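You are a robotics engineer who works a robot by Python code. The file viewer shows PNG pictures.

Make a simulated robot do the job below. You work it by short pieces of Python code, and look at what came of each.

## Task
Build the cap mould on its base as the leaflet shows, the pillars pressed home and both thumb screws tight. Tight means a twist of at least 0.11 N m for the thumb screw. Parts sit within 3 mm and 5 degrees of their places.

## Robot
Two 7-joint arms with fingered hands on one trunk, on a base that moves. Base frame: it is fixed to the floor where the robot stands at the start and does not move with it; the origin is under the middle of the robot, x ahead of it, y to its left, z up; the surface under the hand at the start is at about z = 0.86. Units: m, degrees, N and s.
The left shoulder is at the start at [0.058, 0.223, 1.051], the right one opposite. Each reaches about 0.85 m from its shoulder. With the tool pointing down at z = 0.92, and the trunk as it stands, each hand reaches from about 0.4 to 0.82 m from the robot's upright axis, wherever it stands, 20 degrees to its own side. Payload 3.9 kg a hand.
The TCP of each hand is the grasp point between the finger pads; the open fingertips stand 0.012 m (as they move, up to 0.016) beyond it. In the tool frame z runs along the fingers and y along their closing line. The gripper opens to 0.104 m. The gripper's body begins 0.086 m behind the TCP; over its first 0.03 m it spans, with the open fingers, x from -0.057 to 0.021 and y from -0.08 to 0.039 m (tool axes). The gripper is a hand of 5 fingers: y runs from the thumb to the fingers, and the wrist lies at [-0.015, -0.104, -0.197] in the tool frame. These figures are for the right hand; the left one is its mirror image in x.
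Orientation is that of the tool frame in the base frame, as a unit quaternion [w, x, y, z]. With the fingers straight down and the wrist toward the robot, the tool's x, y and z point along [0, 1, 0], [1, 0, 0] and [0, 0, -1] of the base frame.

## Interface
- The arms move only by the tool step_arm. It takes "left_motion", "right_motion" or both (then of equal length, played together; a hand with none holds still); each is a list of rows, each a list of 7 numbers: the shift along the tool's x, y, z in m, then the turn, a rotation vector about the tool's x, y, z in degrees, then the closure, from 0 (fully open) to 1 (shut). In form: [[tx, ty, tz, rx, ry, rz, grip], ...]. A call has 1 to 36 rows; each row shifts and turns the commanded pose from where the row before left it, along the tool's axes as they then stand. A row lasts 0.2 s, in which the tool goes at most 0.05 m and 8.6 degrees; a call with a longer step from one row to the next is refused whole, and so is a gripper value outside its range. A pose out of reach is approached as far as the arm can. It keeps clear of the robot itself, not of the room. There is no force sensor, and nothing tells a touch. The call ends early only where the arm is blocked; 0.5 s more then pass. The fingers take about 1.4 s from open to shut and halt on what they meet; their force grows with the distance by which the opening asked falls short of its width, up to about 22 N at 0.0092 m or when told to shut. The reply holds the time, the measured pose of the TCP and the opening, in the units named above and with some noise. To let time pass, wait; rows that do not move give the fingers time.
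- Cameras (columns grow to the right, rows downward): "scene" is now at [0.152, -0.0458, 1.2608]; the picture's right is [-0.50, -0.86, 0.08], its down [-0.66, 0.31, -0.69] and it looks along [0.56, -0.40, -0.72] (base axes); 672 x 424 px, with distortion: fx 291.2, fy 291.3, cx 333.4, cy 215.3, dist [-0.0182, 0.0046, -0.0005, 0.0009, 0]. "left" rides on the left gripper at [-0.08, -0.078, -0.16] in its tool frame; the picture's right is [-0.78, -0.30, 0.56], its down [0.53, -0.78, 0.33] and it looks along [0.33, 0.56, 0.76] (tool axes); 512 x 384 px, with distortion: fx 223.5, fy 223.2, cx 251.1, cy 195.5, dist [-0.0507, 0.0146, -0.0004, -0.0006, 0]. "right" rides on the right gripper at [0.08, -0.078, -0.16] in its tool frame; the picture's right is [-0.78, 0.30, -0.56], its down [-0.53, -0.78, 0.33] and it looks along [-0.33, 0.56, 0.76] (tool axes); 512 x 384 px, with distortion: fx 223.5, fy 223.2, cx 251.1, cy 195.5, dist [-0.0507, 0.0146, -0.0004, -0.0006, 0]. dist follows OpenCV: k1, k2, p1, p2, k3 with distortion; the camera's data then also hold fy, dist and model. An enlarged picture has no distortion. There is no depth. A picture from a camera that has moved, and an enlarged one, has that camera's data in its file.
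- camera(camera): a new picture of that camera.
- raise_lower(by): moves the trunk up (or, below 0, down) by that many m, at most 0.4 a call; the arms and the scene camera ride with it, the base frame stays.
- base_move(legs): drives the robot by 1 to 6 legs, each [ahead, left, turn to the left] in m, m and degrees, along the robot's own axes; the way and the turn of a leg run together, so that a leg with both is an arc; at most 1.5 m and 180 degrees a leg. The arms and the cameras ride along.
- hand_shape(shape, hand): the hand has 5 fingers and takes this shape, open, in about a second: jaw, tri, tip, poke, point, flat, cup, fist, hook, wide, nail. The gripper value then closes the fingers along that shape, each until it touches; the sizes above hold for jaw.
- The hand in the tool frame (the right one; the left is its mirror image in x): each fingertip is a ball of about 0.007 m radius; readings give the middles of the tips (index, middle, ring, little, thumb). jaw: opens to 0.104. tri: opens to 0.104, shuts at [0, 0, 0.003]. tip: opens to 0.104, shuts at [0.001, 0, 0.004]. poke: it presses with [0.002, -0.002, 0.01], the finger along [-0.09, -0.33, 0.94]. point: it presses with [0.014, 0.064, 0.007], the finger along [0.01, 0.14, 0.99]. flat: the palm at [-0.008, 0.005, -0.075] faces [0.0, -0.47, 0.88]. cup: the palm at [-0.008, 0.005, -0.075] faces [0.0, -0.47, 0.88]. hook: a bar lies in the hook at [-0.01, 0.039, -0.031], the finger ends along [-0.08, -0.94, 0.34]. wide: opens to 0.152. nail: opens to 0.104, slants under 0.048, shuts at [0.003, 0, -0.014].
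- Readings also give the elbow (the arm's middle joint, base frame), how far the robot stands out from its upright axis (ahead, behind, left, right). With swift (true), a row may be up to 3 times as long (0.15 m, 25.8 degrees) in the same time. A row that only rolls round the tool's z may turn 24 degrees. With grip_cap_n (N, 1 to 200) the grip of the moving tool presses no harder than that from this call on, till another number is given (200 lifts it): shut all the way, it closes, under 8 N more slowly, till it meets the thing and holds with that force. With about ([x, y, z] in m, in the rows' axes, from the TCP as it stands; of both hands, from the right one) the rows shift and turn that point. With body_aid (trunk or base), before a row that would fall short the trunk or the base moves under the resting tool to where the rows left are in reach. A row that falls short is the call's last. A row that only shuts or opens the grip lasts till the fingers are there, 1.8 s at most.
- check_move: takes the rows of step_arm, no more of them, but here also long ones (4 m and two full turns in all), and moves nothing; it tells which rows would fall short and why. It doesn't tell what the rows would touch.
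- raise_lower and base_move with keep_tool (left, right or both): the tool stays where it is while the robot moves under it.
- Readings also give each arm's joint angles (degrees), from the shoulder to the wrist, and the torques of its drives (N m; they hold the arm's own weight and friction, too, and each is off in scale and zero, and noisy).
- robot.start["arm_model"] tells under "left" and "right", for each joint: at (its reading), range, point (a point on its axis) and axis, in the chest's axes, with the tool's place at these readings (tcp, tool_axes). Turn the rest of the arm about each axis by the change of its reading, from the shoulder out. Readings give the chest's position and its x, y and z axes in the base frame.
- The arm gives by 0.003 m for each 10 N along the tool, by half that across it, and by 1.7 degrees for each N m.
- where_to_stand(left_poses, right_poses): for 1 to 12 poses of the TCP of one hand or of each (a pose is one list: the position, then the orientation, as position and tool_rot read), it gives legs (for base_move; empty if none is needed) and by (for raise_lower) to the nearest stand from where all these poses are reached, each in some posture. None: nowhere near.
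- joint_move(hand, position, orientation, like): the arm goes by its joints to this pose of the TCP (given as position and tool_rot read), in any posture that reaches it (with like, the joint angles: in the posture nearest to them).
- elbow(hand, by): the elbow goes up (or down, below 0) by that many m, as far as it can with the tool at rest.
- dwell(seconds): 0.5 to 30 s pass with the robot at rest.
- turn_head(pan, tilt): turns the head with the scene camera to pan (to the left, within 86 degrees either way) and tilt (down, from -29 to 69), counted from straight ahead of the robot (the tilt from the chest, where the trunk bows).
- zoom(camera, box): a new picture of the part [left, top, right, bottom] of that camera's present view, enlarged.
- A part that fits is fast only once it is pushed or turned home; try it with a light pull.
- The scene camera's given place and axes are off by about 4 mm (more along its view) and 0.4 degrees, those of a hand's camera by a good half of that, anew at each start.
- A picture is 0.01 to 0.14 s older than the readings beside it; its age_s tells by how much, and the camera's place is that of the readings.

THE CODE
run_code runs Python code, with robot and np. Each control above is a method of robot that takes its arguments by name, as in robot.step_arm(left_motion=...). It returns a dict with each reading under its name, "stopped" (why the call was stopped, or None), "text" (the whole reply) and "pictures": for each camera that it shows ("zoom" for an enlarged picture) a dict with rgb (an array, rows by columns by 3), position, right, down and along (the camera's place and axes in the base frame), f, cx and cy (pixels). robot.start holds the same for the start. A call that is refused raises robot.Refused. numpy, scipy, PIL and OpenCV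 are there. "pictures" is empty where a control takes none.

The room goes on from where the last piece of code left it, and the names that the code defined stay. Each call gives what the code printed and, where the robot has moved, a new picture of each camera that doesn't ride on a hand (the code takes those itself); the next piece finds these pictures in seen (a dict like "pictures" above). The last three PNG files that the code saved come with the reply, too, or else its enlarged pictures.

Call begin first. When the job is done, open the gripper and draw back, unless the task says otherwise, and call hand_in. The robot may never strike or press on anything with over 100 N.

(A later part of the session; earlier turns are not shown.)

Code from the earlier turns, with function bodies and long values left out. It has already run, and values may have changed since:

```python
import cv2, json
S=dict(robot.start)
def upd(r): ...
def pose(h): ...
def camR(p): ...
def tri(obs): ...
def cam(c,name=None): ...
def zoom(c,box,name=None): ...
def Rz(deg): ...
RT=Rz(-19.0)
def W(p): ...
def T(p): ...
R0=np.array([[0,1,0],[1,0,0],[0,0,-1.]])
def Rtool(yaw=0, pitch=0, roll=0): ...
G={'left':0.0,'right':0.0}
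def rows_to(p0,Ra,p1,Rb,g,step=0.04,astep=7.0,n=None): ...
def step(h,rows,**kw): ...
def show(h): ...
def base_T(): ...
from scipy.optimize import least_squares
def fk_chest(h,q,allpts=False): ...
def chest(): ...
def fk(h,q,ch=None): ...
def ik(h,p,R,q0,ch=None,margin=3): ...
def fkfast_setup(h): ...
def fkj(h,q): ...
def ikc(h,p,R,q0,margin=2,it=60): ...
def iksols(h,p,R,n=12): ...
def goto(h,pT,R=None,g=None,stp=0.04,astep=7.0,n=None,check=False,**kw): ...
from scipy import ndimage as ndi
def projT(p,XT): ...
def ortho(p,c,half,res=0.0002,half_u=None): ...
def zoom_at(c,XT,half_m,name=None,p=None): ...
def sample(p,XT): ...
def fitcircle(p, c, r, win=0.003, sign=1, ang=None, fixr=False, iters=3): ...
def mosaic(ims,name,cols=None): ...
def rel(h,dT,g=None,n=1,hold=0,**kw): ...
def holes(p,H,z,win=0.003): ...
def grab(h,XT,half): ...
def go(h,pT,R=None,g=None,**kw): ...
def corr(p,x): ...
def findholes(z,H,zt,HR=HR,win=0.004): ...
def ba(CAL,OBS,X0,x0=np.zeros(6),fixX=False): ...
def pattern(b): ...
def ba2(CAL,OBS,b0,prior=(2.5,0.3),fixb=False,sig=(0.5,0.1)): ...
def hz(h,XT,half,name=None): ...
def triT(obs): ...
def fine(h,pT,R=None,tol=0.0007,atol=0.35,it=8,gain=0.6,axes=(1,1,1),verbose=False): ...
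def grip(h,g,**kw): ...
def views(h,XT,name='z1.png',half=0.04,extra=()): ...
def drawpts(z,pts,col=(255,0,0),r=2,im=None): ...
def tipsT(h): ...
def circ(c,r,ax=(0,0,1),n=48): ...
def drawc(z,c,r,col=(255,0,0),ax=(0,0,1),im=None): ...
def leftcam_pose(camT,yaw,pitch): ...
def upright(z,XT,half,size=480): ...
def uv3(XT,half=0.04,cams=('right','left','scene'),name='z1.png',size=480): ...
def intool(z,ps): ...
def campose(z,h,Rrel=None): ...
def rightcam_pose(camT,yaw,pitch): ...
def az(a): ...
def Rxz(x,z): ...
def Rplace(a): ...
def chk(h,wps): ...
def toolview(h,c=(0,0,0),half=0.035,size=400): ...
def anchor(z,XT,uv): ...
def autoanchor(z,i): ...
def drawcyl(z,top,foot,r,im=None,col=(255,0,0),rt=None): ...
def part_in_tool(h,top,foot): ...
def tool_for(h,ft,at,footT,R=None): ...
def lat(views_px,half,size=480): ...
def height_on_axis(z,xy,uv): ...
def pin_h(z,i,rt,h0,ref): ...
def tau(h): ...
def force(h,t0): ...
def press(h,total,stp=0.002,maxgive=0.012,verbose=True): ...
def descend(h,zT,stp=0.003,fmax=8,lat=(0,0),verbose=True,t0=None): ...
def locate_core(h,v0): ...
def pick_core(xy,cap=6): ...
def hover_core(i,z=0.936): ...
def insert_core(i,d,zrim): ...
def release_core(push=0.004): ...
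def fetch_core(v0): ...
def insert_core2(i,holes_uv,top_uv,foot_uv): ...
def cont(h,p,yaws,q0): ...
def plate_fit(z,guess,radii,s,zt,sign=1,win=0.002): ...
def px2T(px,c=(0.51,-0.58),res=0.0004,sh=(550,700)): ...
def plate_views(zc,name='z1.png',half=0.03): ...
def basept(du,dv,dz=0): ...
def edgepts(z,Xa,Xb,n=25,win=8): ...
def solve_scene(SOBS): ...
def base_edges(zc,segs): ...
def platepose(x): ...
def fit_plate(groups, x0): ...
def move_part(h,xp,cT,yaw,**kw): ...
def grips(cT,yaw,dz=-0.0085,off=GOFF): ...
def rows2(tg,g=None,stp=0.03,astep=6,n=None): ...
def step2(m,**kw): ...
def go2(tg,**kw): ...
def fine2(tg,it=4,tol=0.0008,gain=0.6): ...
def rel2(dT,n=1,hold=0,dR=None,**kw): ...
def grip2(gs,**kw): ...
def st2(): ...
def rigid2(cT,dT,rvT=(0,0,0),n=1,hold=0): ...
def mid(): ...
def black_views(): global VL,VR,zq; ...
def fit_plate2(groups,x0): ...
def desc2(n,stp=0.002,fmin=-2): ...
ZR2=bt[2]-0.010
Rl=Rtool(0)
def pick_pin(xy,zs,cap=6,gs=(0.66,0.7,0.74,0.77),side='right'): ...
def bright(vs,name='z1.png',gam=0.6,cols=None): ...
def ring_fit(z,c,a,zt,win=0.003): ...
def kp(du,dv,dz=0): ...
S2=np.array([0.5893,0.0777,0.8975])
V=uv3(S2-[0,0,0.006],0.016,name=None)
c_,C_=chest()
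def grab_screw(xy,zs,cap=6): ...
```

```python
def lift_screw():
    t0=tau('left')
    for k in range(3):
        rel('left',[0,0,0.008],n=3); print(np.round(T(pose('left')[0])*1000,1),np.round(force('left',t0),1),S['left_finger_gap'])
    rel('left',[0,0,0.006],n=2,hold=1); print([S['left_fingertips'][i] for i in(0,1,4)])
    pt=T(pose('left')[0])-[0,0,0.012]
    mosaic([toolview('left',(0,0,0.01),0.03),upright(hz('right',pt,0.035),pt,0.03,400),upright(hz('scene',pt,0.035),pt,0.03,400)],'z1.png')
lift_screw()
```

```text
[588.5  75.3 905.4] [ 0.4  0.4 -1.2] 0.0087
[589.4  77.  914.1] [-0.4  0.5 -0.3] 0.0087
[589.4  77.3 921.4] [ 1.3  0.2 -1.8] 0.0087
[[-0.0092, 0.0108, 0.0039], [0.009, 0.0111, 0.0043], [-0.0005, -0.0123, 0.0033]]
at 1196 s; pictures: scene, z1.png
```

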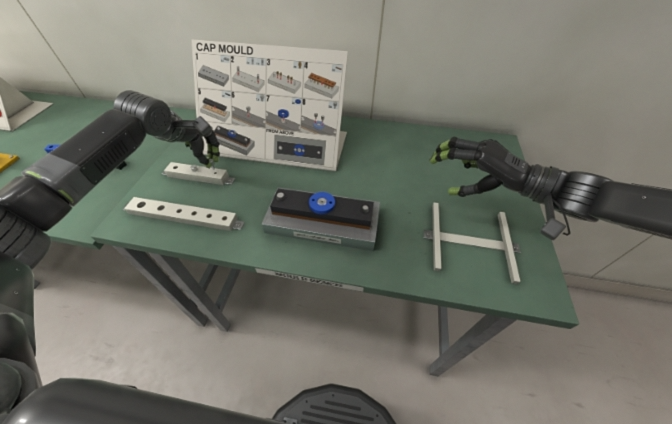

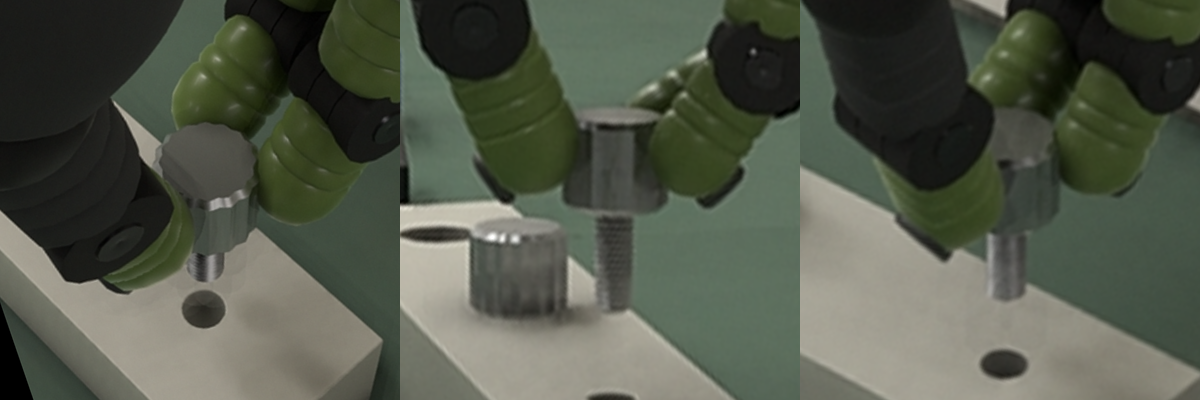

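```python
ZRG=0.9357; SHL=np.array([0.4963,-0.2211,ZRG]); SHR=np.array([0.4961,-0.2611,ZRG])
def hover_screw(Hh):
    go('left',[0.55,0.05,0.95],Rl,stp=0.02); go('left',[0.51,-0.05,0.995],Rl,stp=0.025); go('left',[Hh[0],Hh[1],0.995],Rl,stp=0.025)
    t=[Hh[0],Hh[1],0.972]; go('left',t,Rl,stp=0.008); fine('left',t,Rl,it=3); upd(robot.dwell(seconds=0.5)); show('left')
hover_screw(SHL)
V=uv3(SHL+[0,0,0.015],0.025,name=None); bright(V,gam=0.75)
```

```text
left T [ 0.4967 -0.2212  0.9717] yaw,pitch,roll [-0.22 -0.41  0.01] gap 0.0098 q [63.1, 37.5, -62.6, 111.5, 39.6, -89.3, 61.0] t 1204.9
at 1205 s; pictures: scene, z1.png
```

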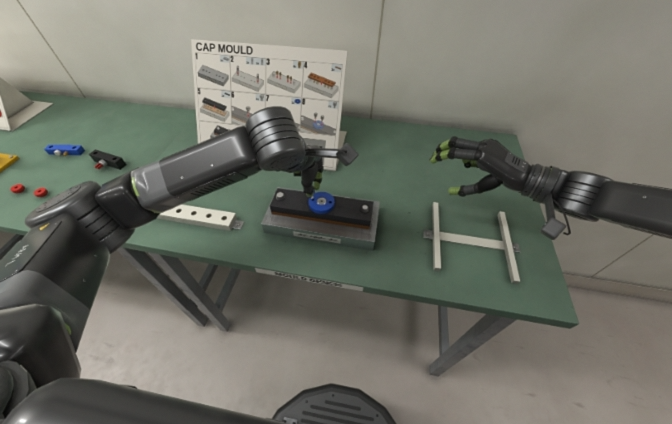

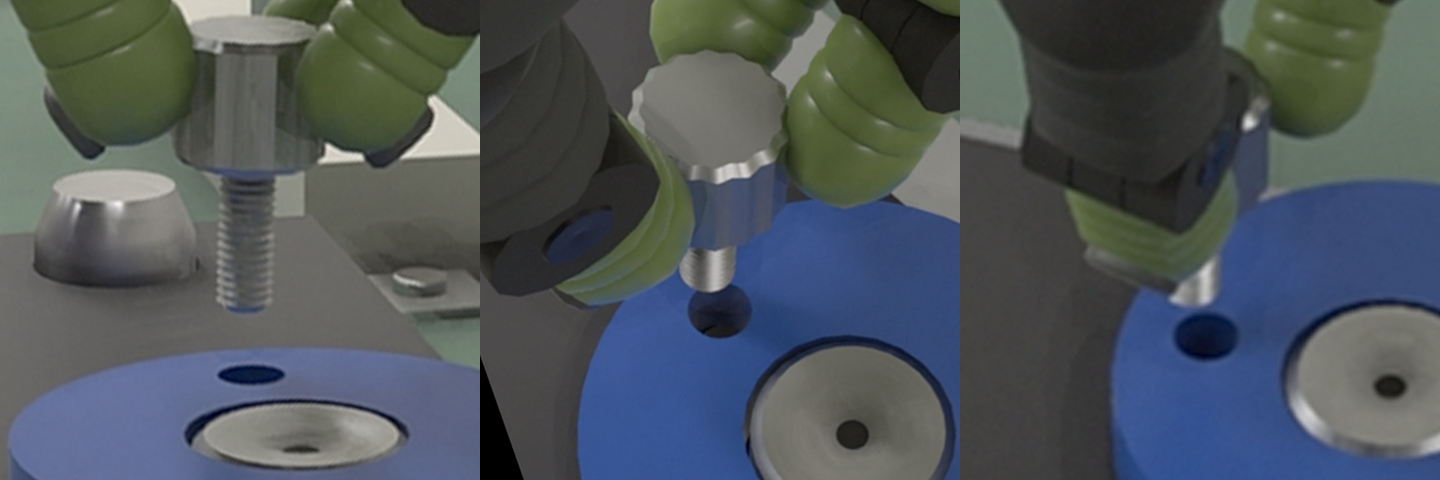

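```python
def align_screw(Hh,holes,tops,tips,h=0.002):
    A=[anchor(V[k],Hh,holes[k]) for k in range(3)]
    top,e1=triT([(A[k],tops[k]) for k in range(2)]); foot,e2=triT([(A[k],tips[k]) for k in range(3)])
    ax=top-foot; print('tip off',np.round((foot-Hh)*1000,1),e1,e2,'len',np.linalg.norm(ax),'tilt',np.degrees(ax/np.linalg.norm(ax))[:2])
    ft,at=part_in_tool('left',top,foot); tp,Rp=tool_for('left',ft,at,Hh+[0,0,h])
    go('left',tp+[0,0,0.001],Rp,stp=0.003,astep=1); fine('left',tp,Rp,it=6,tol=0.0005); show('left'); print(tp)
    return tp,Rp,ft,at
tp,Rp,ft,at=align_screw(SHL,[(252,374),(239.5,311),(246.5,335)],[(253,32),(232,110)],[(244.5,306),(226.5,272),(233,291)],0.0025)
V=uv3(SHL+[0,0,0.008],0.018,name=None); bright(V,gam=0.75)
```

```text
tip off [-0.5  1.5  7.1] [0.09 0.09] [0.01 0.15 0.16] len 0.029416060915427422 tilt [2.1016 0.5997]
left T [ 0.4957 -0.2236  0.9664] yaw,pitch,roll [-0.23  1.52  0.75] gap 0.0097 q [62.2, 37.4, -63.5, 112.6, 36.3, -88.7, 61.8] t 1210.1
[ 0.4961 -0.223   0.9671]
at 1210 s; pictures: scene, z1.png
```

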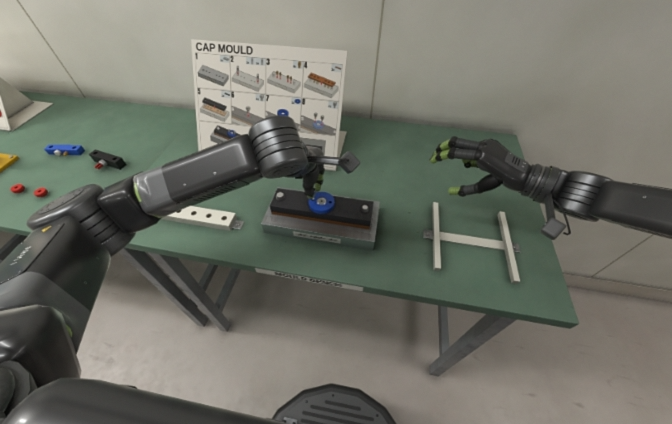

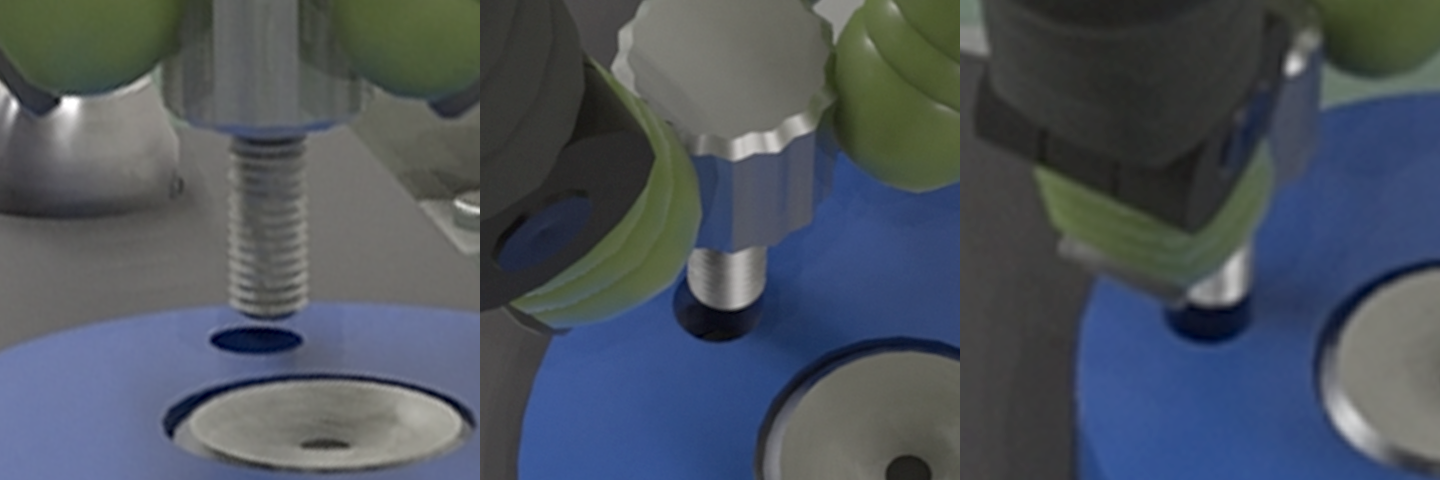

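```python
d=lat([(V[0],-12),(V[1],-9),(V[2],-7)],0.018); print(d)
rel('left',d*0.8+[0,0,-0.0008],hold=2); show('left')
t0s=tau('left')
ok=descend('left',0.9495,0.0015,2.8,t0=t0s); print(ok)
V=uv3(SHL+[0,0,0.010],0.022,name=None); bright(V,gam=0.75)
```

```text
[-0.0008  0.0002  0.    ]
left T [ 0.4956 -0.2229  0.9662] yaw,pitch,roll [-0.23  1.52  0.75] gap 0.0089 q [62.2, 37.5, -63.5, 112.9, 36.3, -88.8, 61.9] t 1210.8
0 [ 495.9 -222.1  966.8] lag 2.0 F [-0.7  0.   0.6] 0.0089
1 [ 496.6 -223.9  964.3] lag 0.9 F [-0.1  0.2 -0.1] 0.0089
2 [ 495.8 -223.5  963.7] lag 1.7 F [-1.1 -0.1  0.7] 0.0089
3 [ 496.6 -223.8  962. ] lag 1.4 F [ 0.3  0.1 -0.4] 0.0089
4 [ 495.1 -223.7  959.8] lag 0.6 F [-0.4  0.1  0.4] 0.0089
5 [ 496.2 -221.5  958.3] lag 0.5 F [ 0.  -0.1 -0.1] 0.0089
6 [ 496.7 -222.8  957.9] lag 1.4 F [-0.2 -0.2 -0. ] 0.0081
7 [ 495.8 -223.2  956.4] lag 1.3 F [-0.9  0.4  0.6] 0.008
8 [ 496.6 -223.1  955.1] lag 1.4 F [-0.3  0.2  0.3] 0.01
9 [ 495.9 -223.2  953.8] lag 1.5 F [ 1.1 -1.  -1.2] 0.0101
10 [ 495.8 -223.2  953.5] lag 2.6 F [ 0.7 -0.8  0.9] 0.0099
11 [ 496.1 -222.2  951.7] lag 2.2 F [ 1.2 -0.9  1.8] 0.0103
True
at 1218 s; pictures: scene, z1.png
```

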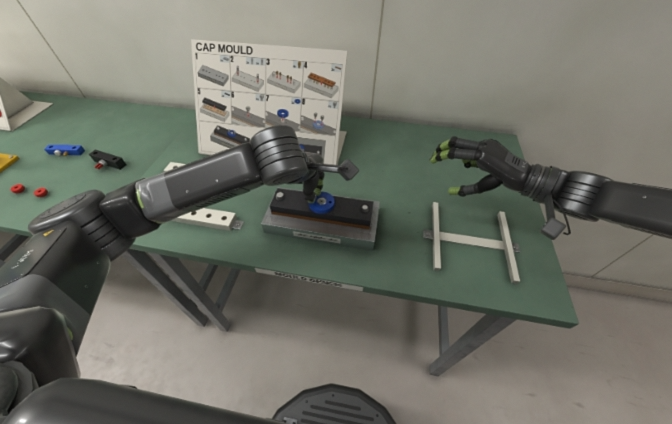

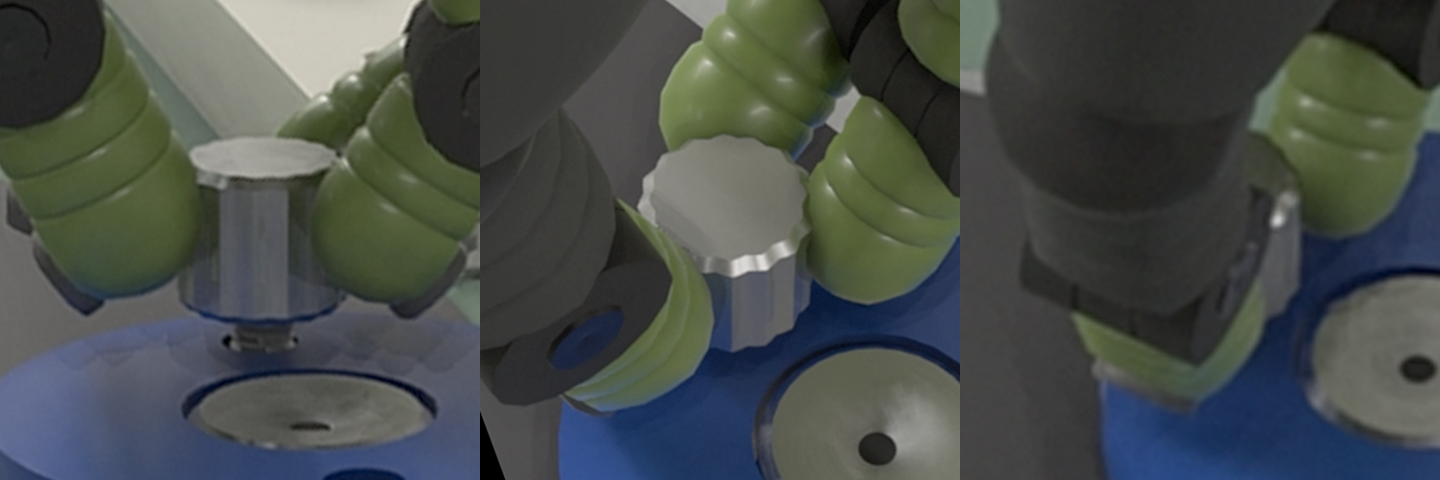

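```python
def turn(h,cT,dyaw,dz=0.0,astep=7.5,g=None,**kw):
    p0,R0_=pose(h); n=int(np.ceil(abs(dyaw)/astep)); rows=[]; pa,Ra=p0,R0_; c=W(cT)
    for k in range(1,n+1):
        D=Rz(dyaw*k/n); pb=c+D@(p0-c)+[0,0,dz*k/n]; Rb_=D@R0_
        rows+=rows_to(pa,Ra,pb,Rb_,G[h] if g is None else g,n=1); pa,Ra=pb,Rb_
    return step(h,rows,**kw)
def side(Hh,half=0.016,size=400,c='right'): return upright(hz(c,Hh+[0,0,0.008],half*1.15),Hh+[0,0,0.008],half,size)
AXL=np.array([0.4964,-0.2217,0.95])
ims=[side(SHL)]
grip('left',1.0,grip_cap_n=9)
for k in range(3):
    turn('left',AXL,-40,dz=-0.0005); show('left'); print(tau('left'),[S['left_fingertips'][i] for i in(0,1,4)]); ims.append(side(SHL))
bright(ims,gam=0.75)
```

```text
left T [ 0.4953 -0.2208  0.9514] yaw,pitch,roll [-40.05   1.99   0.76] gap 0.0093 q [62.2, 45.9, -64.2, 106.0, 61.8, -61.5, 15.1] t 1219.7
[12.26  2.47  3.99  1.92  0.07  0.79 -0.11] [[-0.0092, 0.0103, 0.0034], [0.0086, 0.0111, 0.0031], [-0.0006, -0.0108, 0.0028]]
left T [ 0.4972 -0.2202  0.951 ] yaw,pitch,roll [-80.3    2.     0.85] gap 0.0092 q [65.2, 41.2, -62.8, 87.8, 95.6, -68.2, -43.6] t 1221.4
[14.6   1.29  4.21  2.01  0.38  0.46 -0.1 ] [[-0.0092, 0.0103, 0.0034], [0.0086, 0.0111, 0.0031], [0.0005, -0.0121, 0.0039]]
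left T [ 0.4976 -0.2205  0.9506] yaw,pitch,roll [-120.04    2.03    0.8 ] gap 0.0099 q [70.5, 28.2, -63.0, 64.9, 105.6, -94.3, -85.9] t 1223.0
[16.31 -0.31  3.07  2.61  0.81  0.09 -0.08] [[-0.0086, 0.0094, 0.0043], [0.0088, 0.0102, 0.0028], [0.0005, -0.0121, 0.0039]]
at 1223 s; pictures: scene, z1.png
```

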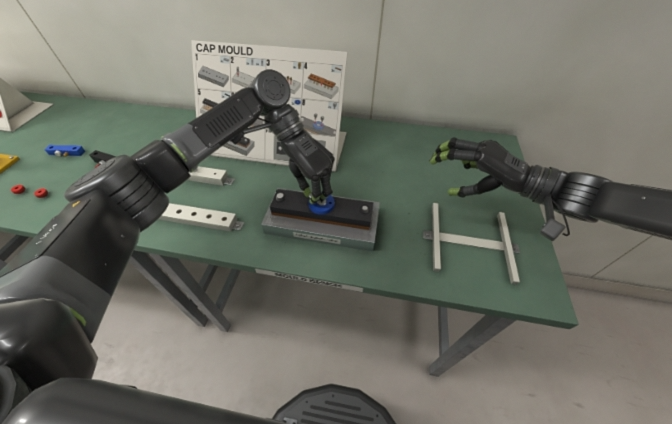

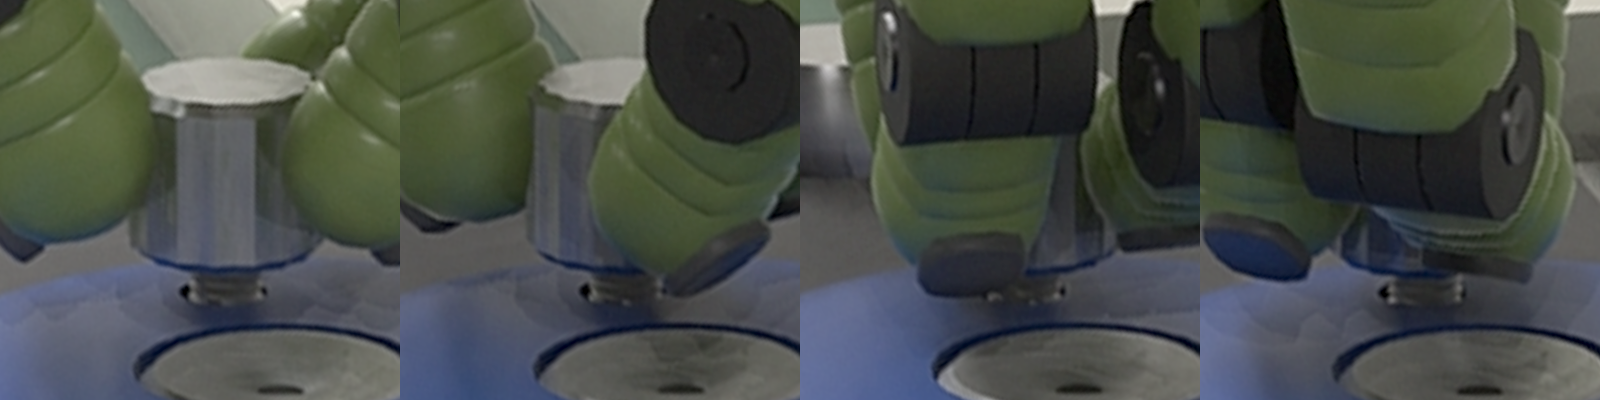

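```python
def stroke(Hh,AX,cap=9,y0=40,y1=-130,zT=0.9505,lift=0.0,dz=-0.0005):
    # open, swing back anticlockwise, regrip, turn clockwise
    step('left',[[0,0,0,0,0,0,g] for g in (0.86,0.8,0.76,0.76,0.76)])
    if lift: rel('left',[0,0,lift],n=2)
    else: rel('left',[0,0,0.0015],n=1)
    zz=zT+max(lift,0.001)
    go('left',[AX[0],AX[1],zz],Rtool(-45),astep=8); go('left',[AX[0],AX[1],zz],Rtool(y0),astep=8)
    t=[AX[0],AX[1],zT]
    if lift: fine('left',[AX[0],AX[1],zz],Rtool(y0),it=2,tol=0.001); go('left',t,Rtool(y0),stp=0.006)
    fine('left',t,Rtool(y0),it=4,tol=0.0008)
    step('left',[[0,0,0,0,0,0,g] for g in (0.8,0.83)],grip_cap_n=cap); grip('left',1.0,grip_cap_n=cap)
    tips=[S['left_fingertips'][i] for i in(0,1,4)]
    assert max(tips[0][1],tips[1][1])<0.016 and tips[2][1]>-0.0175, tips
    turn('left',AX,-(y0-0)-10,dz=dz*0.3); a=side(Hh); ta=toolview('left',(0,0,0.004),0.016,400)
    turn('left',AX,y1+10,dz=dz*0.7); tb=toolview('left',(0,0,0.004),0.016,400)
    print(np.round(T(pose('left')[0])*1000,1),S['left_finger_gap'],tau('left'),S['left_joint angles'],S['clock'])
    return a,ta,tb
out=[]
for k in range(3): out.append(stroke(SHL,AXL))
bright([o[j] for j in range(3) for o in out],gam=0.75,cols=3)
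```

```text
[ 499.3 -222.3  949.9] 0.0092 [18.88 -1.36  4.15  3.23  1.55 -0.25  0.01] [73.7, 24.6, -66.8, 60.2, 105.5, -99.5, -94.2] 1240.1
[ 500.7 -225.6  952.1] 0.006 [18.78 -2.08  4.51  3.14  1.58  0.63 -0.12] [74.8, 24.6, -68.8, 59.5, 107.4, -98.1, -95.1] 1258.9
[ 499.4 -222.2  950.4] 0.0095 [18.39 -0.92  3.85  2.59  1.19 -0.19 -0.05] [75.5, 25.4, -70.7, 60.6, 108.0, -97.4, -94.8] 1276.8
at 1277 s; pictures: scene, z1.png
```

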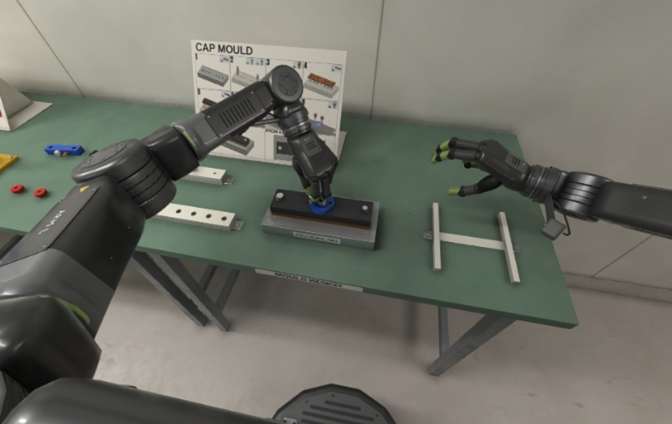

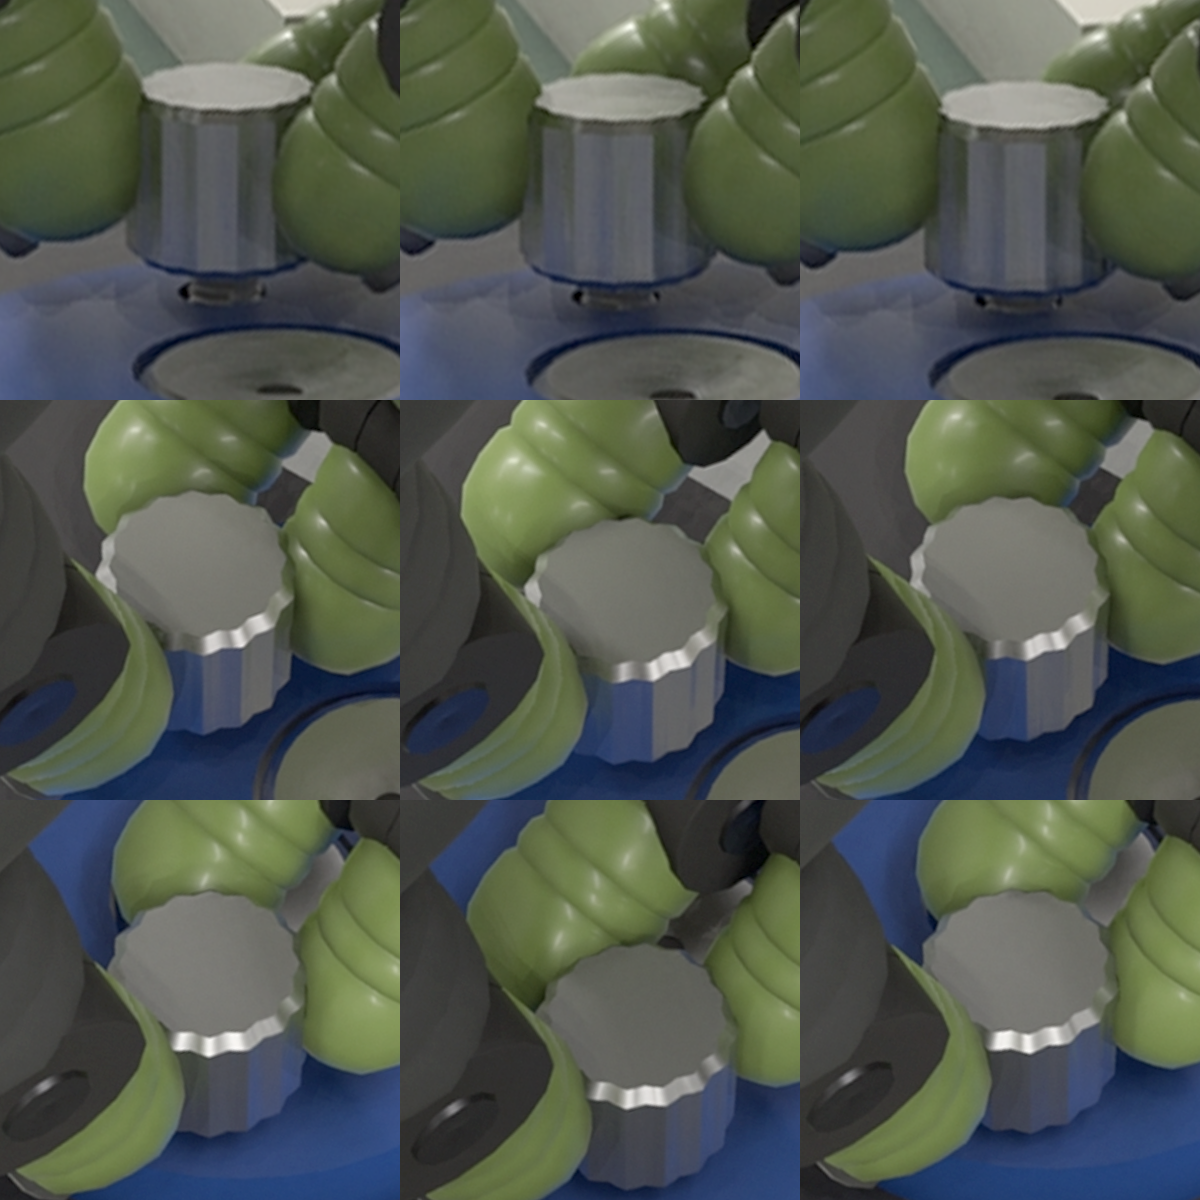

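```python
out=[]
for k in range(4): out.append(stroke(SHL,AXL,y1=-120,zT=0.9497))
bright([o[j] for j in range(3) for o in out],gam=0.75,cols=4)
```

```text
[ 500.  -222.2  949.6] 0.0092 [17.44  1.38  4.7   2.51  1.31 -0.8   0.11] [75.6, 28.7, -72.4, 64.6, 110.6, -90.8, -86.0] 1295.0
[ 502.  -224.4  949.8] 0.0055 [18.74 -1.07  4.7   2.66  1.35  0.33 -0.07] [75.4, 28.1, -72.3, 63.7, 109.9, -90.9, -86.1] 1313.3
[ 497.6 -221.1  948.6] 0.0067 [19.   -1.04  5.7   2.92  1.73 -0.01  0.  ] [76.4, 30.1, -74.6, 66.5, 112.1, -88.7, -85.7] 1331.2
[ 496.3 -222.   949.3] 0.0109 [18.04 -1.09  4.58  2.77  1.39 -0.11  0.02] [77.4, 29.7, -76.5, 65.4, 113.8, -88.9, -86.6] 1346.2
at 1346 s; pictures: scene, z1.png
```

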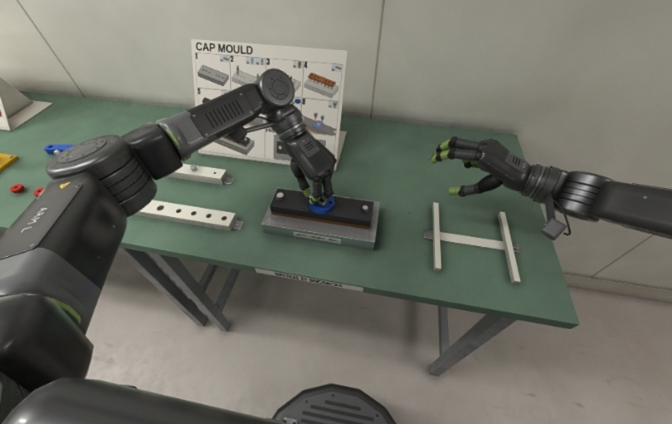

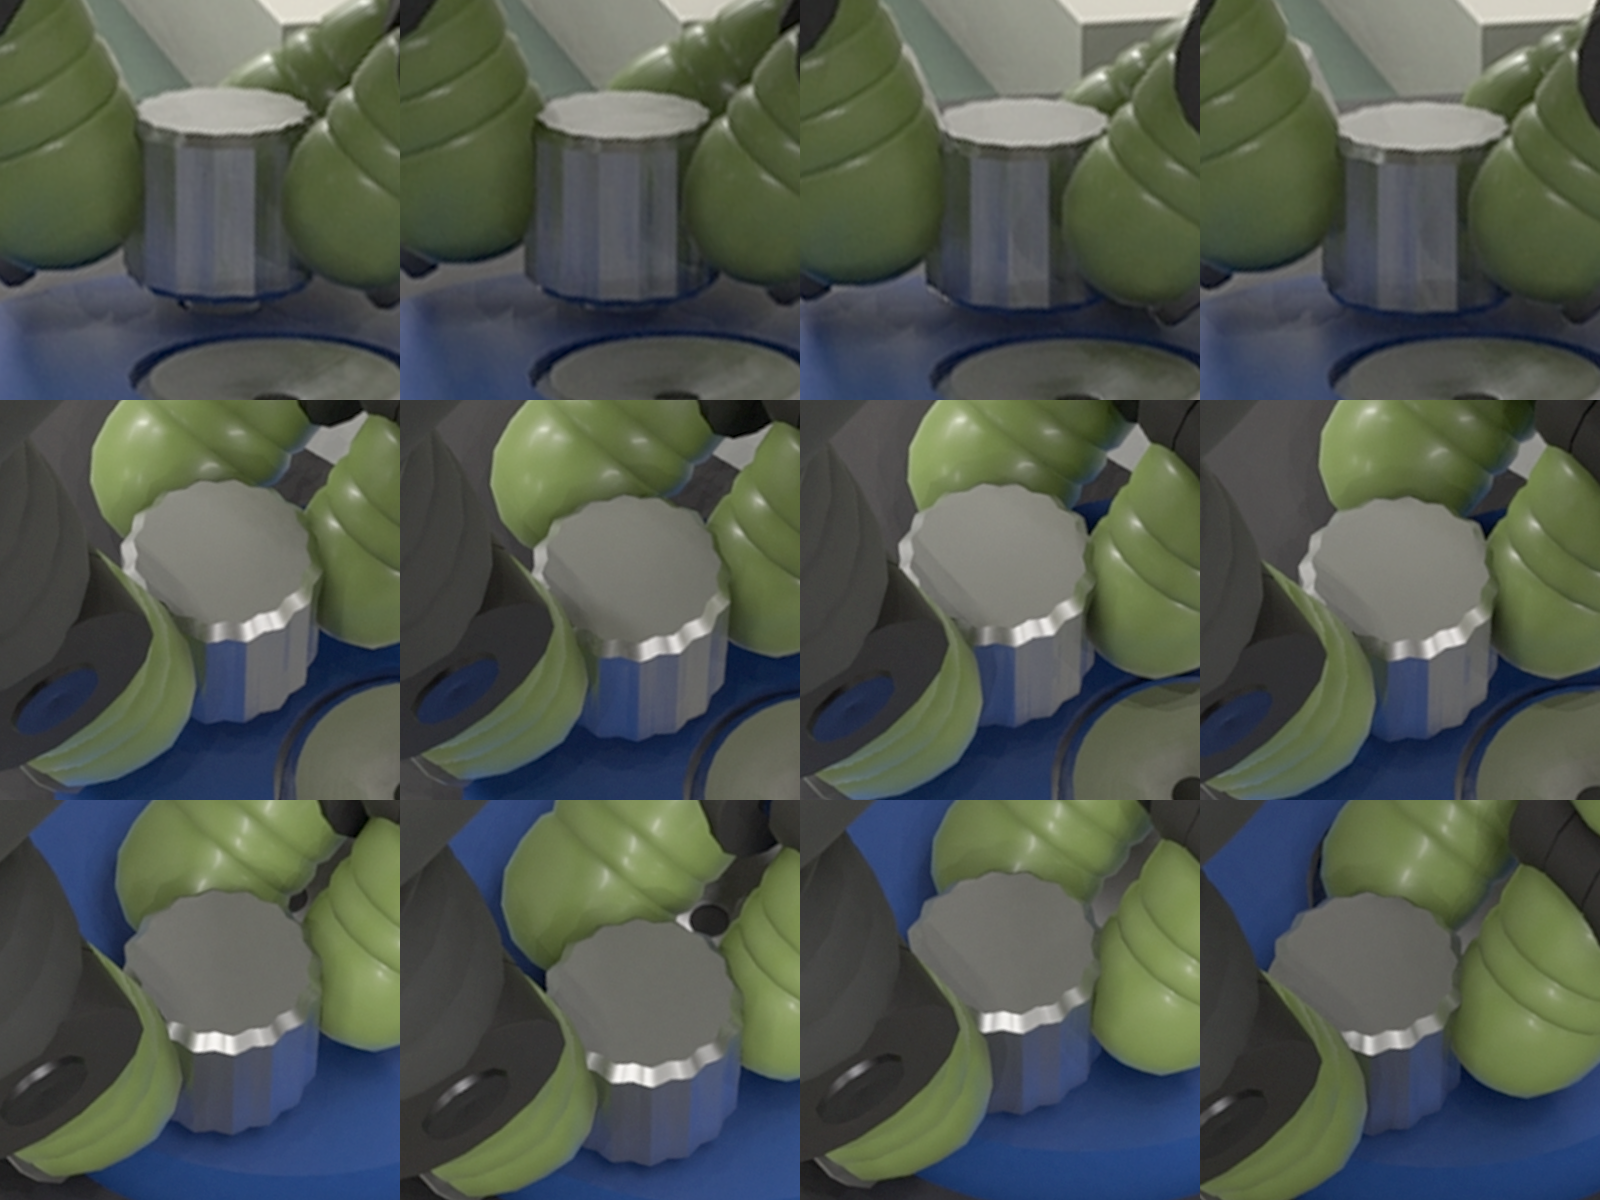

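```python
def ribs(h,AX,ztop,N=None,dbg=False):
    z=hz(h,[AX[0],AX[1],ztop],0.014)
    res=0.00005; o=ortho(z,[AX[0],AX[1],ztop],0.014,res).astype(np.float32); n=o.shape[0]
    sm=cv2.GaussianBlur(o,(0,0),1.5); gr=np.sqrt(sum(cv2.Sobel(sm[...,k],cv2.CV_32F,1,0)**2+cv2.Sobel(sm[...,k],cv2.CV_32F,0,1)**2 for k in range(3)))/8
    grey=(np.abs(sm[...,1]-sm[...,2])<0.16*sm[...,1]+3)&(np.abs(sm[...,0]-sm[...,2])<0.16*sm[...,1]+3)
    flat=(gr<1.3)&grey
    dt=ndi.distance_transform_edt(ndi.binary_closing(flat,iterations=1)); yy,xx=np.mgrid[:n,:n]; dt[np.hypot(yy-n/2,xx-n/2)>0.0045/res]=0
    cy,cx=np.unravel_index(dt.argmax(),dt.shape); cy=float(cy);cx=float(cx)
    th=np.radians(np.arange(0,360,1.5)); 
    for it,(r0,r1) in enumerate([(0.0045,0.009),(0.0058,0.008),(0.006,0.0078)]):
        rr=np.arange(r0,r1,res/2)/res
        P=ndi.map_coordinates(gr,[cy-np.cos(th)[:,None]*rr,cx-np.sin(th)[:,None]*rr],order=1)
        thr=np.maximum(1.6,0.3*P.max(1))[:,None]; k=(P>thr).argmax(1)
        k=np.array([kk+P[i,kk:kk+8].argmax() for i,kk in enumerate(k)]); r=rr[k]*res*1000
        A=np.c_[np.ones_like(th),np.cos(th),np.sin(th)]
        s=least_squares(lambda x:A@x-r,[7,0,0],loss='cauchy',f_scale=0.25); cy-=s.x[1]*1e-3/res; cx-=s.x[2]*1e-3/res
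    e=np.clip(r-A@s.x,-0.4,0.4); e-=ndi.uniform_filter1d(e,15,mode='wrap')
    F=lambda m:(e*np.exp(1j*m*th)).mean()
    if dbg: print([(m,round(abs(F(m)),3)) for m in range(10,21)],s.x)
    N=N or 16; im=o.astype(np.uint8).copy()
    ph=np.angle(F(N))/N
    for j in range(N):
        a=ph+2*np.pi*j/N; cv2.circle(im,(int(cx-np.sin(a)*0.0073/res),int(cy-np.cos(a)*0.0073/res)),3,(255,0,0),-1)
    return np.degrees(ph),abs(F(N)),np.array([AX[0]+(n/2-cy-.5)*res,AX[1]+(n/2-cx-.5)*res]),im
ph,amp,cc,im=ribs('left',AXL,0.9502,dbg=True); print(ph,amp,cc); mosaic([im],'z1.png')
```

```text
[(10, np.float64(0.001)), (11, np.float64(0.01)), (12, np.float64(0.005)), (13, np.float64(0.015)), (14, np.float64(0.021)), (15, np.float64(0.011)), (16, np.float64(0.056)), (17, np.float64(0.015)), (18, np.float64(0.006)), (19, np.float64(0.009)), (20, np.float64(0.014))] [ 6.7179 -0.      0.0018]
-5.690176524369299 0.05588760033985113 [ 0.4987 -0.2215]
at 1346 s; pictures: z1.png
```

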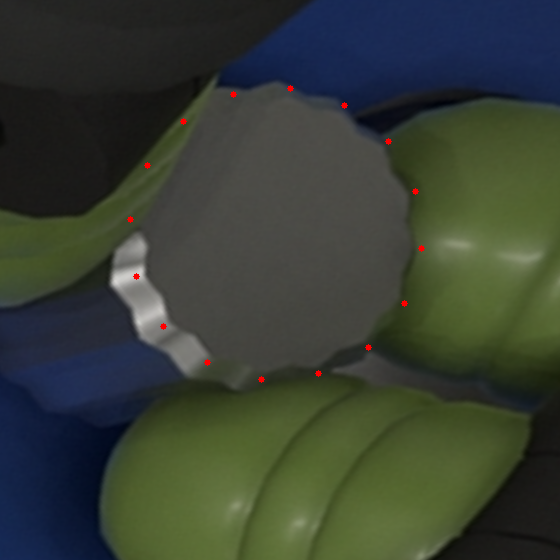

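```python
def regrip(AX,y0,zT,cap,lift=0.0):
    step('left',[[0,0,0,0,0,0,g] for g in (0.86,0.8,0.76,0.76,0.76)])
    rel('left',[0,0,lift or 0.0015],n=2)
    zz=zT+max(lift,0.001)
    go('left',[AX[0],AX[1],zz],Rtool(-35),astep=8); go('left',[AX[0],AX[1],zz],Rtool(y0+4),astep=8)
    t=[AX[0],AX[1],zT]; go('left',t,Rtool(y0),stp=0.006); fine('left',t,Rtool(y0),it=3,tol=0.001,gain=0.5)
    t_open=tau('left')
    step('left',[[0,0,0,0,0,0,g] for g in (0.8,0.83)],grip_cap_n=cap); grip('left',1.0,grip_cap_n=cap)
    tips=[S['left_fingertips'][i] for i in(0,1,4)]; print('grip',np.round(T(pose('left')[0])*1000,1),tips)
    assert max(tips[0][1],tips[1][1])<0.016 and tips[2][1]>-0.0175, tips
def yawof(h):
    M=RT.T@pose(h)[1]@R0.T; return np.degrees(np.arctan2(M[1,0],M[0,0]))
def track(AX,n,stepdeg=-7.5,stop_after=None):
    ph0,amp,cc,im=ribs('left',AX,0.9500); tot=0; y0=yawof('left'); ims=[im]; log=[]; stall=0
    for k in range(n):
        p,R=pose('left'); rv=np.degrees(R.T@np.array([0,0,np.radians(stepdeg)]))
        step('left',[[0,0,0]+[float(x) for x in rv]+[G['left']],[0,0,0,0,0,0,G['left']]])
        ph,amp,cc,im=ribs('left',AX,0.9500); d=(ph-ph0-stepdeg/2+11.25)%22.5-11.25+stepdeg/2; ph0=ph; tot+=d; ims.append(im)
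        print(k,'hand',round(yawof('left')-y0,1),'screw',round(tot,1),'d',round(d,1),'amp',round(amp,3),'tau',tau('left')[4:],'gap',S['left_finger_gap'],np.round(T(pose('left')[0])*1000,1))
        stall=stall+1 if abs(d)<2.5 else 0
        if stop_after and stall>=stop_after: break
    return ims
regrip(AXL,30,0.9495,13)
ims=track(AXL,18,stop_after=4)
mosaic([cv2.resize(i,(280,280)) for i in ims[::2]],'z1.png',5); bright([side(SHL)],'z2.png',0.75)
```

```text
grip [ 497.9 -221.4  949.1] [[-0.0092, 0.0095, 0.0048], [0.0088, 0.008, 0.0036], [0.0005, -0.014, 0.003]]
0 hand -7.2 screw -7.6 d -7.6 amp 0.057 tau [-0.92  0.57  0.03] gap 0.0041 [ 497.9 -221.   949.1]
1 hand -15.0 screw -14.4 d -6.9 amp 0.059 tau [-0.74  0.69  0.02] gap 0.004 [ 498.2 -221.4  949. ]
2 hand -22.2 screw -18.1 d -3.6 amp 0.056 tau [-0.66  0.71 -0.05] gap 0.0036 [ 497.5 -221.3  950.2]
3 hand -30.0 screw -27.4 d -9.4 amp 0.055 tau [-0.6   0.71 -0.01] gap 0.0037 [ 497.3 -221.5  949.8]
4 hand -37.3 screw -29.7 d -2.2 amp 0.051 tau [-0.74  0.61 -0.03] gap 0.0049 [ 497.5 -221.8  949.9]
5 hand -44.7 screw -37.6 d -7.9 amp 0.07 tau [-0.64  0.5  -0.11] gap 0.0055 [ 497.5 -221.8  949.9]
6 hand -52.5 screw -46.9 d -9.3 amp 0.078 tau [-0.15  1.15 -0.02] gap 0.0046 [ 498.7 -221.1  951. ]
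7 hand -59.6 screw -55.5 d -8.5 amp 0.072 tau [0.21 1.12 0.  ] gap 0.004 [ 498.7 -221.2  951. ]
8 hand -67.5 screw -63.6 d -8.2 amp 0.069 tau [0.52 0.87 0.03] gap 0.0038 [ 498.5 -220.9  951. ]
9 hand -75.2 screw -71.7 d -8.0 amp 0.065 tau [0.63 0.96 0.02] gap 0.004 [ 499.  -221.2  950.9]
10 hand -82.3 screw -79.6 d -8.0 amp 0.057 tau [0.91 0.82 0.09] gap 0.004 [ 498.8 -221.4  951. ]
11 hand -89.9 screw -87.8 d -8.2 amp 0.034 tau [1.04 0.43 0.07] gap 0.0031 [ 498.7 -221.6  951. ]
12 hand -97.4 screw -95.6 d -7.8 amp 0.065 tau [1.04 0.17 0.15] gap 0.0033 [ 497.8 -222.8  949.4]
13 hand -105.1 screw -102.6 d -6.9 amp 0.054 tau [ 1.23 -0.14  0.08] gap 0.0033 [ 497.9 -223.2  949.5]
14 hand -112.4 screw -104.2 d -1.7 amp 0.046 tau [ 1.38 -0.12  0.09] gap 0.0036 [ 498.5 -222.7  949.9]
15 hand -120.1 screw -111.1 d -6.8 amp 0.052 tau [ 1.33 -0.49  0.16] gap 0.0036 [ 498.5 -223.1  949.9]
16 hand -127.3 screw -119.4 d -8.3 amp 0.049 tau [ 1.37 -0.89  0.15] gap 0.0042 [ 498.4 -223.3  949.9]
17 hand -134.9 screw -126.7 d -7.3 amp 0.053 tau [ 1.08 -0.56  0.06] gap 0.0042 [ 500.1 -223.5  949.5]
at 1372 s; pictures: scene, z1.png, z2.png
```

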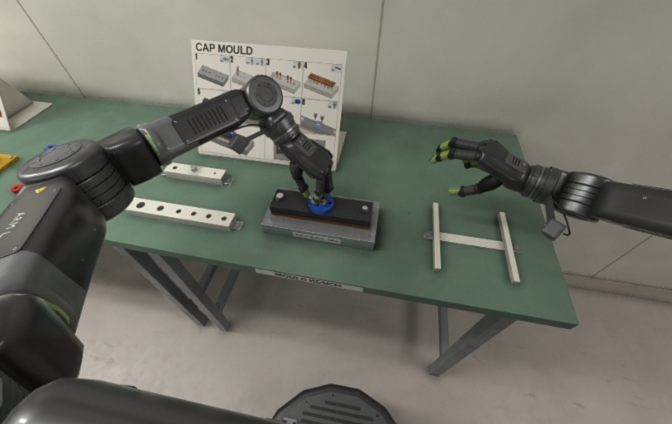

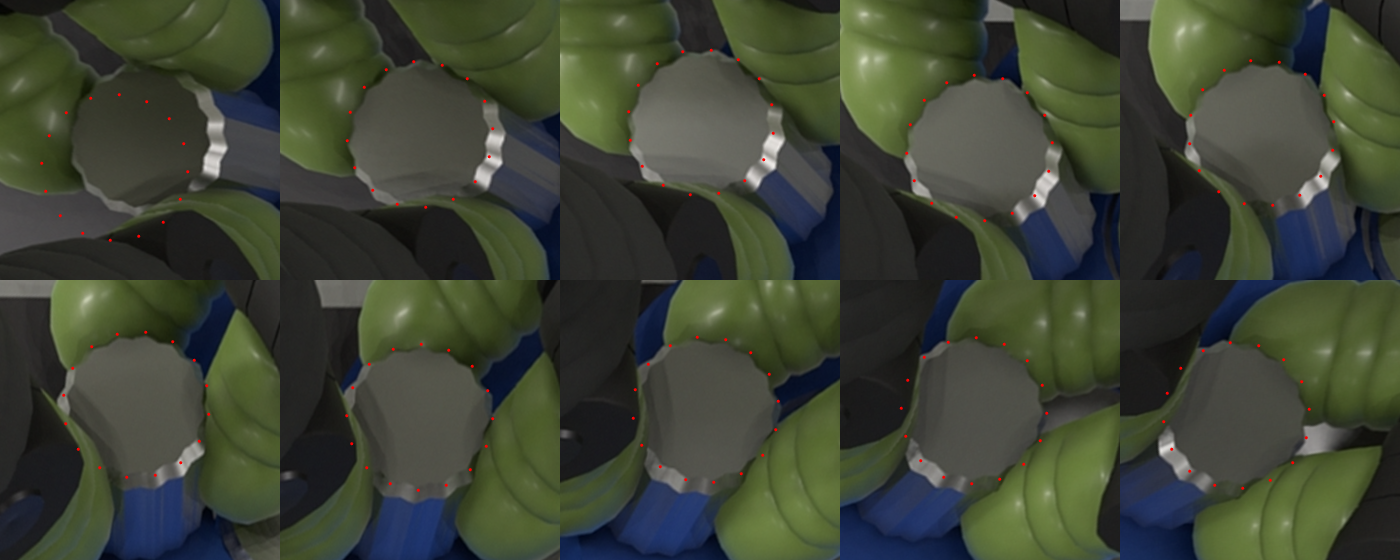

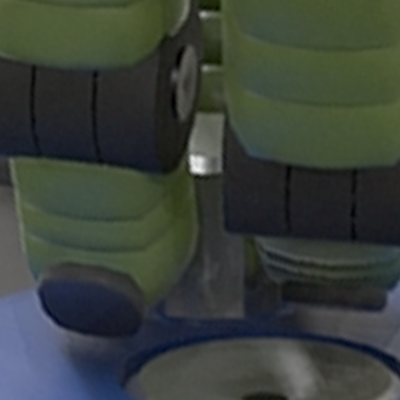

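```python
AXL=np.array([0.4965,-0.2217,0.95])
regrip(AXL,30,0.9490,12)
ims=track(AXL,18,stop_after=4)
mosaic([cv2.resize(i,(280,280)) for i in ims[::2]],'z1.png',5); bright([side(SHL)],'z2.png',0.75)
```

```text
grip [ 495.8 -222.2  949.8] [[-0.0089, 0.0093, 0.0049], [0.0096, 0.009, 0.0036], [0.0001, -0.0135, 0.0031]]
0 hand -7.5 screw -2.8 d -2.8 amp 0.062 tau [-0.93 -0.29 -0.2 ] gap 0.0055 [ 496.7 -222.8  949.2]
1 hand -14.8 screw -9.4 d -6.7 amp 0.037 tau [-0.84 -0.29 -0.2 ] gap 0.0052 [ 496.5 -222.7  949.3]
2 hand -22.2 screw -16.8 d -7.4 amp 0.052 tau [-1.07 -0.33 -0.22] gap 0.0048 [ 496.7 -222.4  949.2]
3 hand -30.0 screw -24.8 d -8.0 amp 0.053 tau [-1.02 -0.09 -0.21] gap 0.0048 [ 496.5 -222.4  949.2]
4 hand -37.3 screw -31.7 d -6.9 amp 0.047 tau [-1.18  0.06 -0.2 ] gap 0.0046 [ 496.5 -222.6  949.6]
5 hand -44.9 screw -38.9 d -7.3 amp 0.051 tau [-1.35  0.44 -0.21] gap 0.0054 [ 496.6 -222.5  949.6]
6 hand -52.2 screw -43.6 d -4.7 amp 0.038 tau [-0.92  0.56 -0.23] gap 0.0055 [ 496.6 -222.3  949.5]
7 hand -59.5 screw -47.3 d -3.7 amp 0.052 tau [-0.73  0.78 -0.09] gap 0.0055 [ 497.  -220.7  949.8]
8 hand -67.3 screw -54.2 d -7.0 amp 0.044 tau [-0.68  0.65 -0.16] gap 0.0043 [ 497.4 -220.7  950. ]
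9 hand -74.7 screw -59.0 d -4.7 amp 0.035 tau [-0.04  1.05 -0.14] gap 0.0047 [ 497.5 -220.6  950.1]
10 hand -82.1 screw -64.7 d -5.7 amp 0.031 tau [ 0.09  1.   -0.12] gap 0.0059 [ 496.7 -220.8  949.3]
11 hand -89.9 screw -70.2 d -5.5 amp 0.05 tau [ 0.71  0.67 -0.07] gap 0.006 [ 496.7 -220.8  949.3]
12 hand -97.4 screw -77.5 d -7.3 amp 0.063 tau [ 0.96  0.4  -0.03] gap 0.006 [ 496.9 -220.9  949.3]
13 hand -104.7 screw -83.6 d -6.2 amp 0.059 tau [1.28 0.01 0.08] gap 0.0061 [ 497.  -220.9  949.3]
14 hand -112.4 screw -88.1 d -4.5 amp 0.053 tau [ 1.26  0.02 -0.07] gap 0.0061 [ 497.7 -221.3  949.6]
15 hand -119.6 screw -93.0 d -4.9 amp 0.069 tau [ 1.28  0.15 -0.05] gap 0.0055 [ 498.  -221.6  949.6]
16 hand -127.6 screw -91.8 d 1.2 amp 0.05 tau [ 0.83 -1.08  0.08] gap 0.0031 [ 497.2 -224.5  949.9]
17 hand -135.1 screw -93.6 d -1.8 amp 0.054 tau [ 0.8  -0.9   0.09] gap 0.0027 [ 497.5 -224.5  950.2]
at 1397 s; pictures: scene, z1.png, z2.png
```

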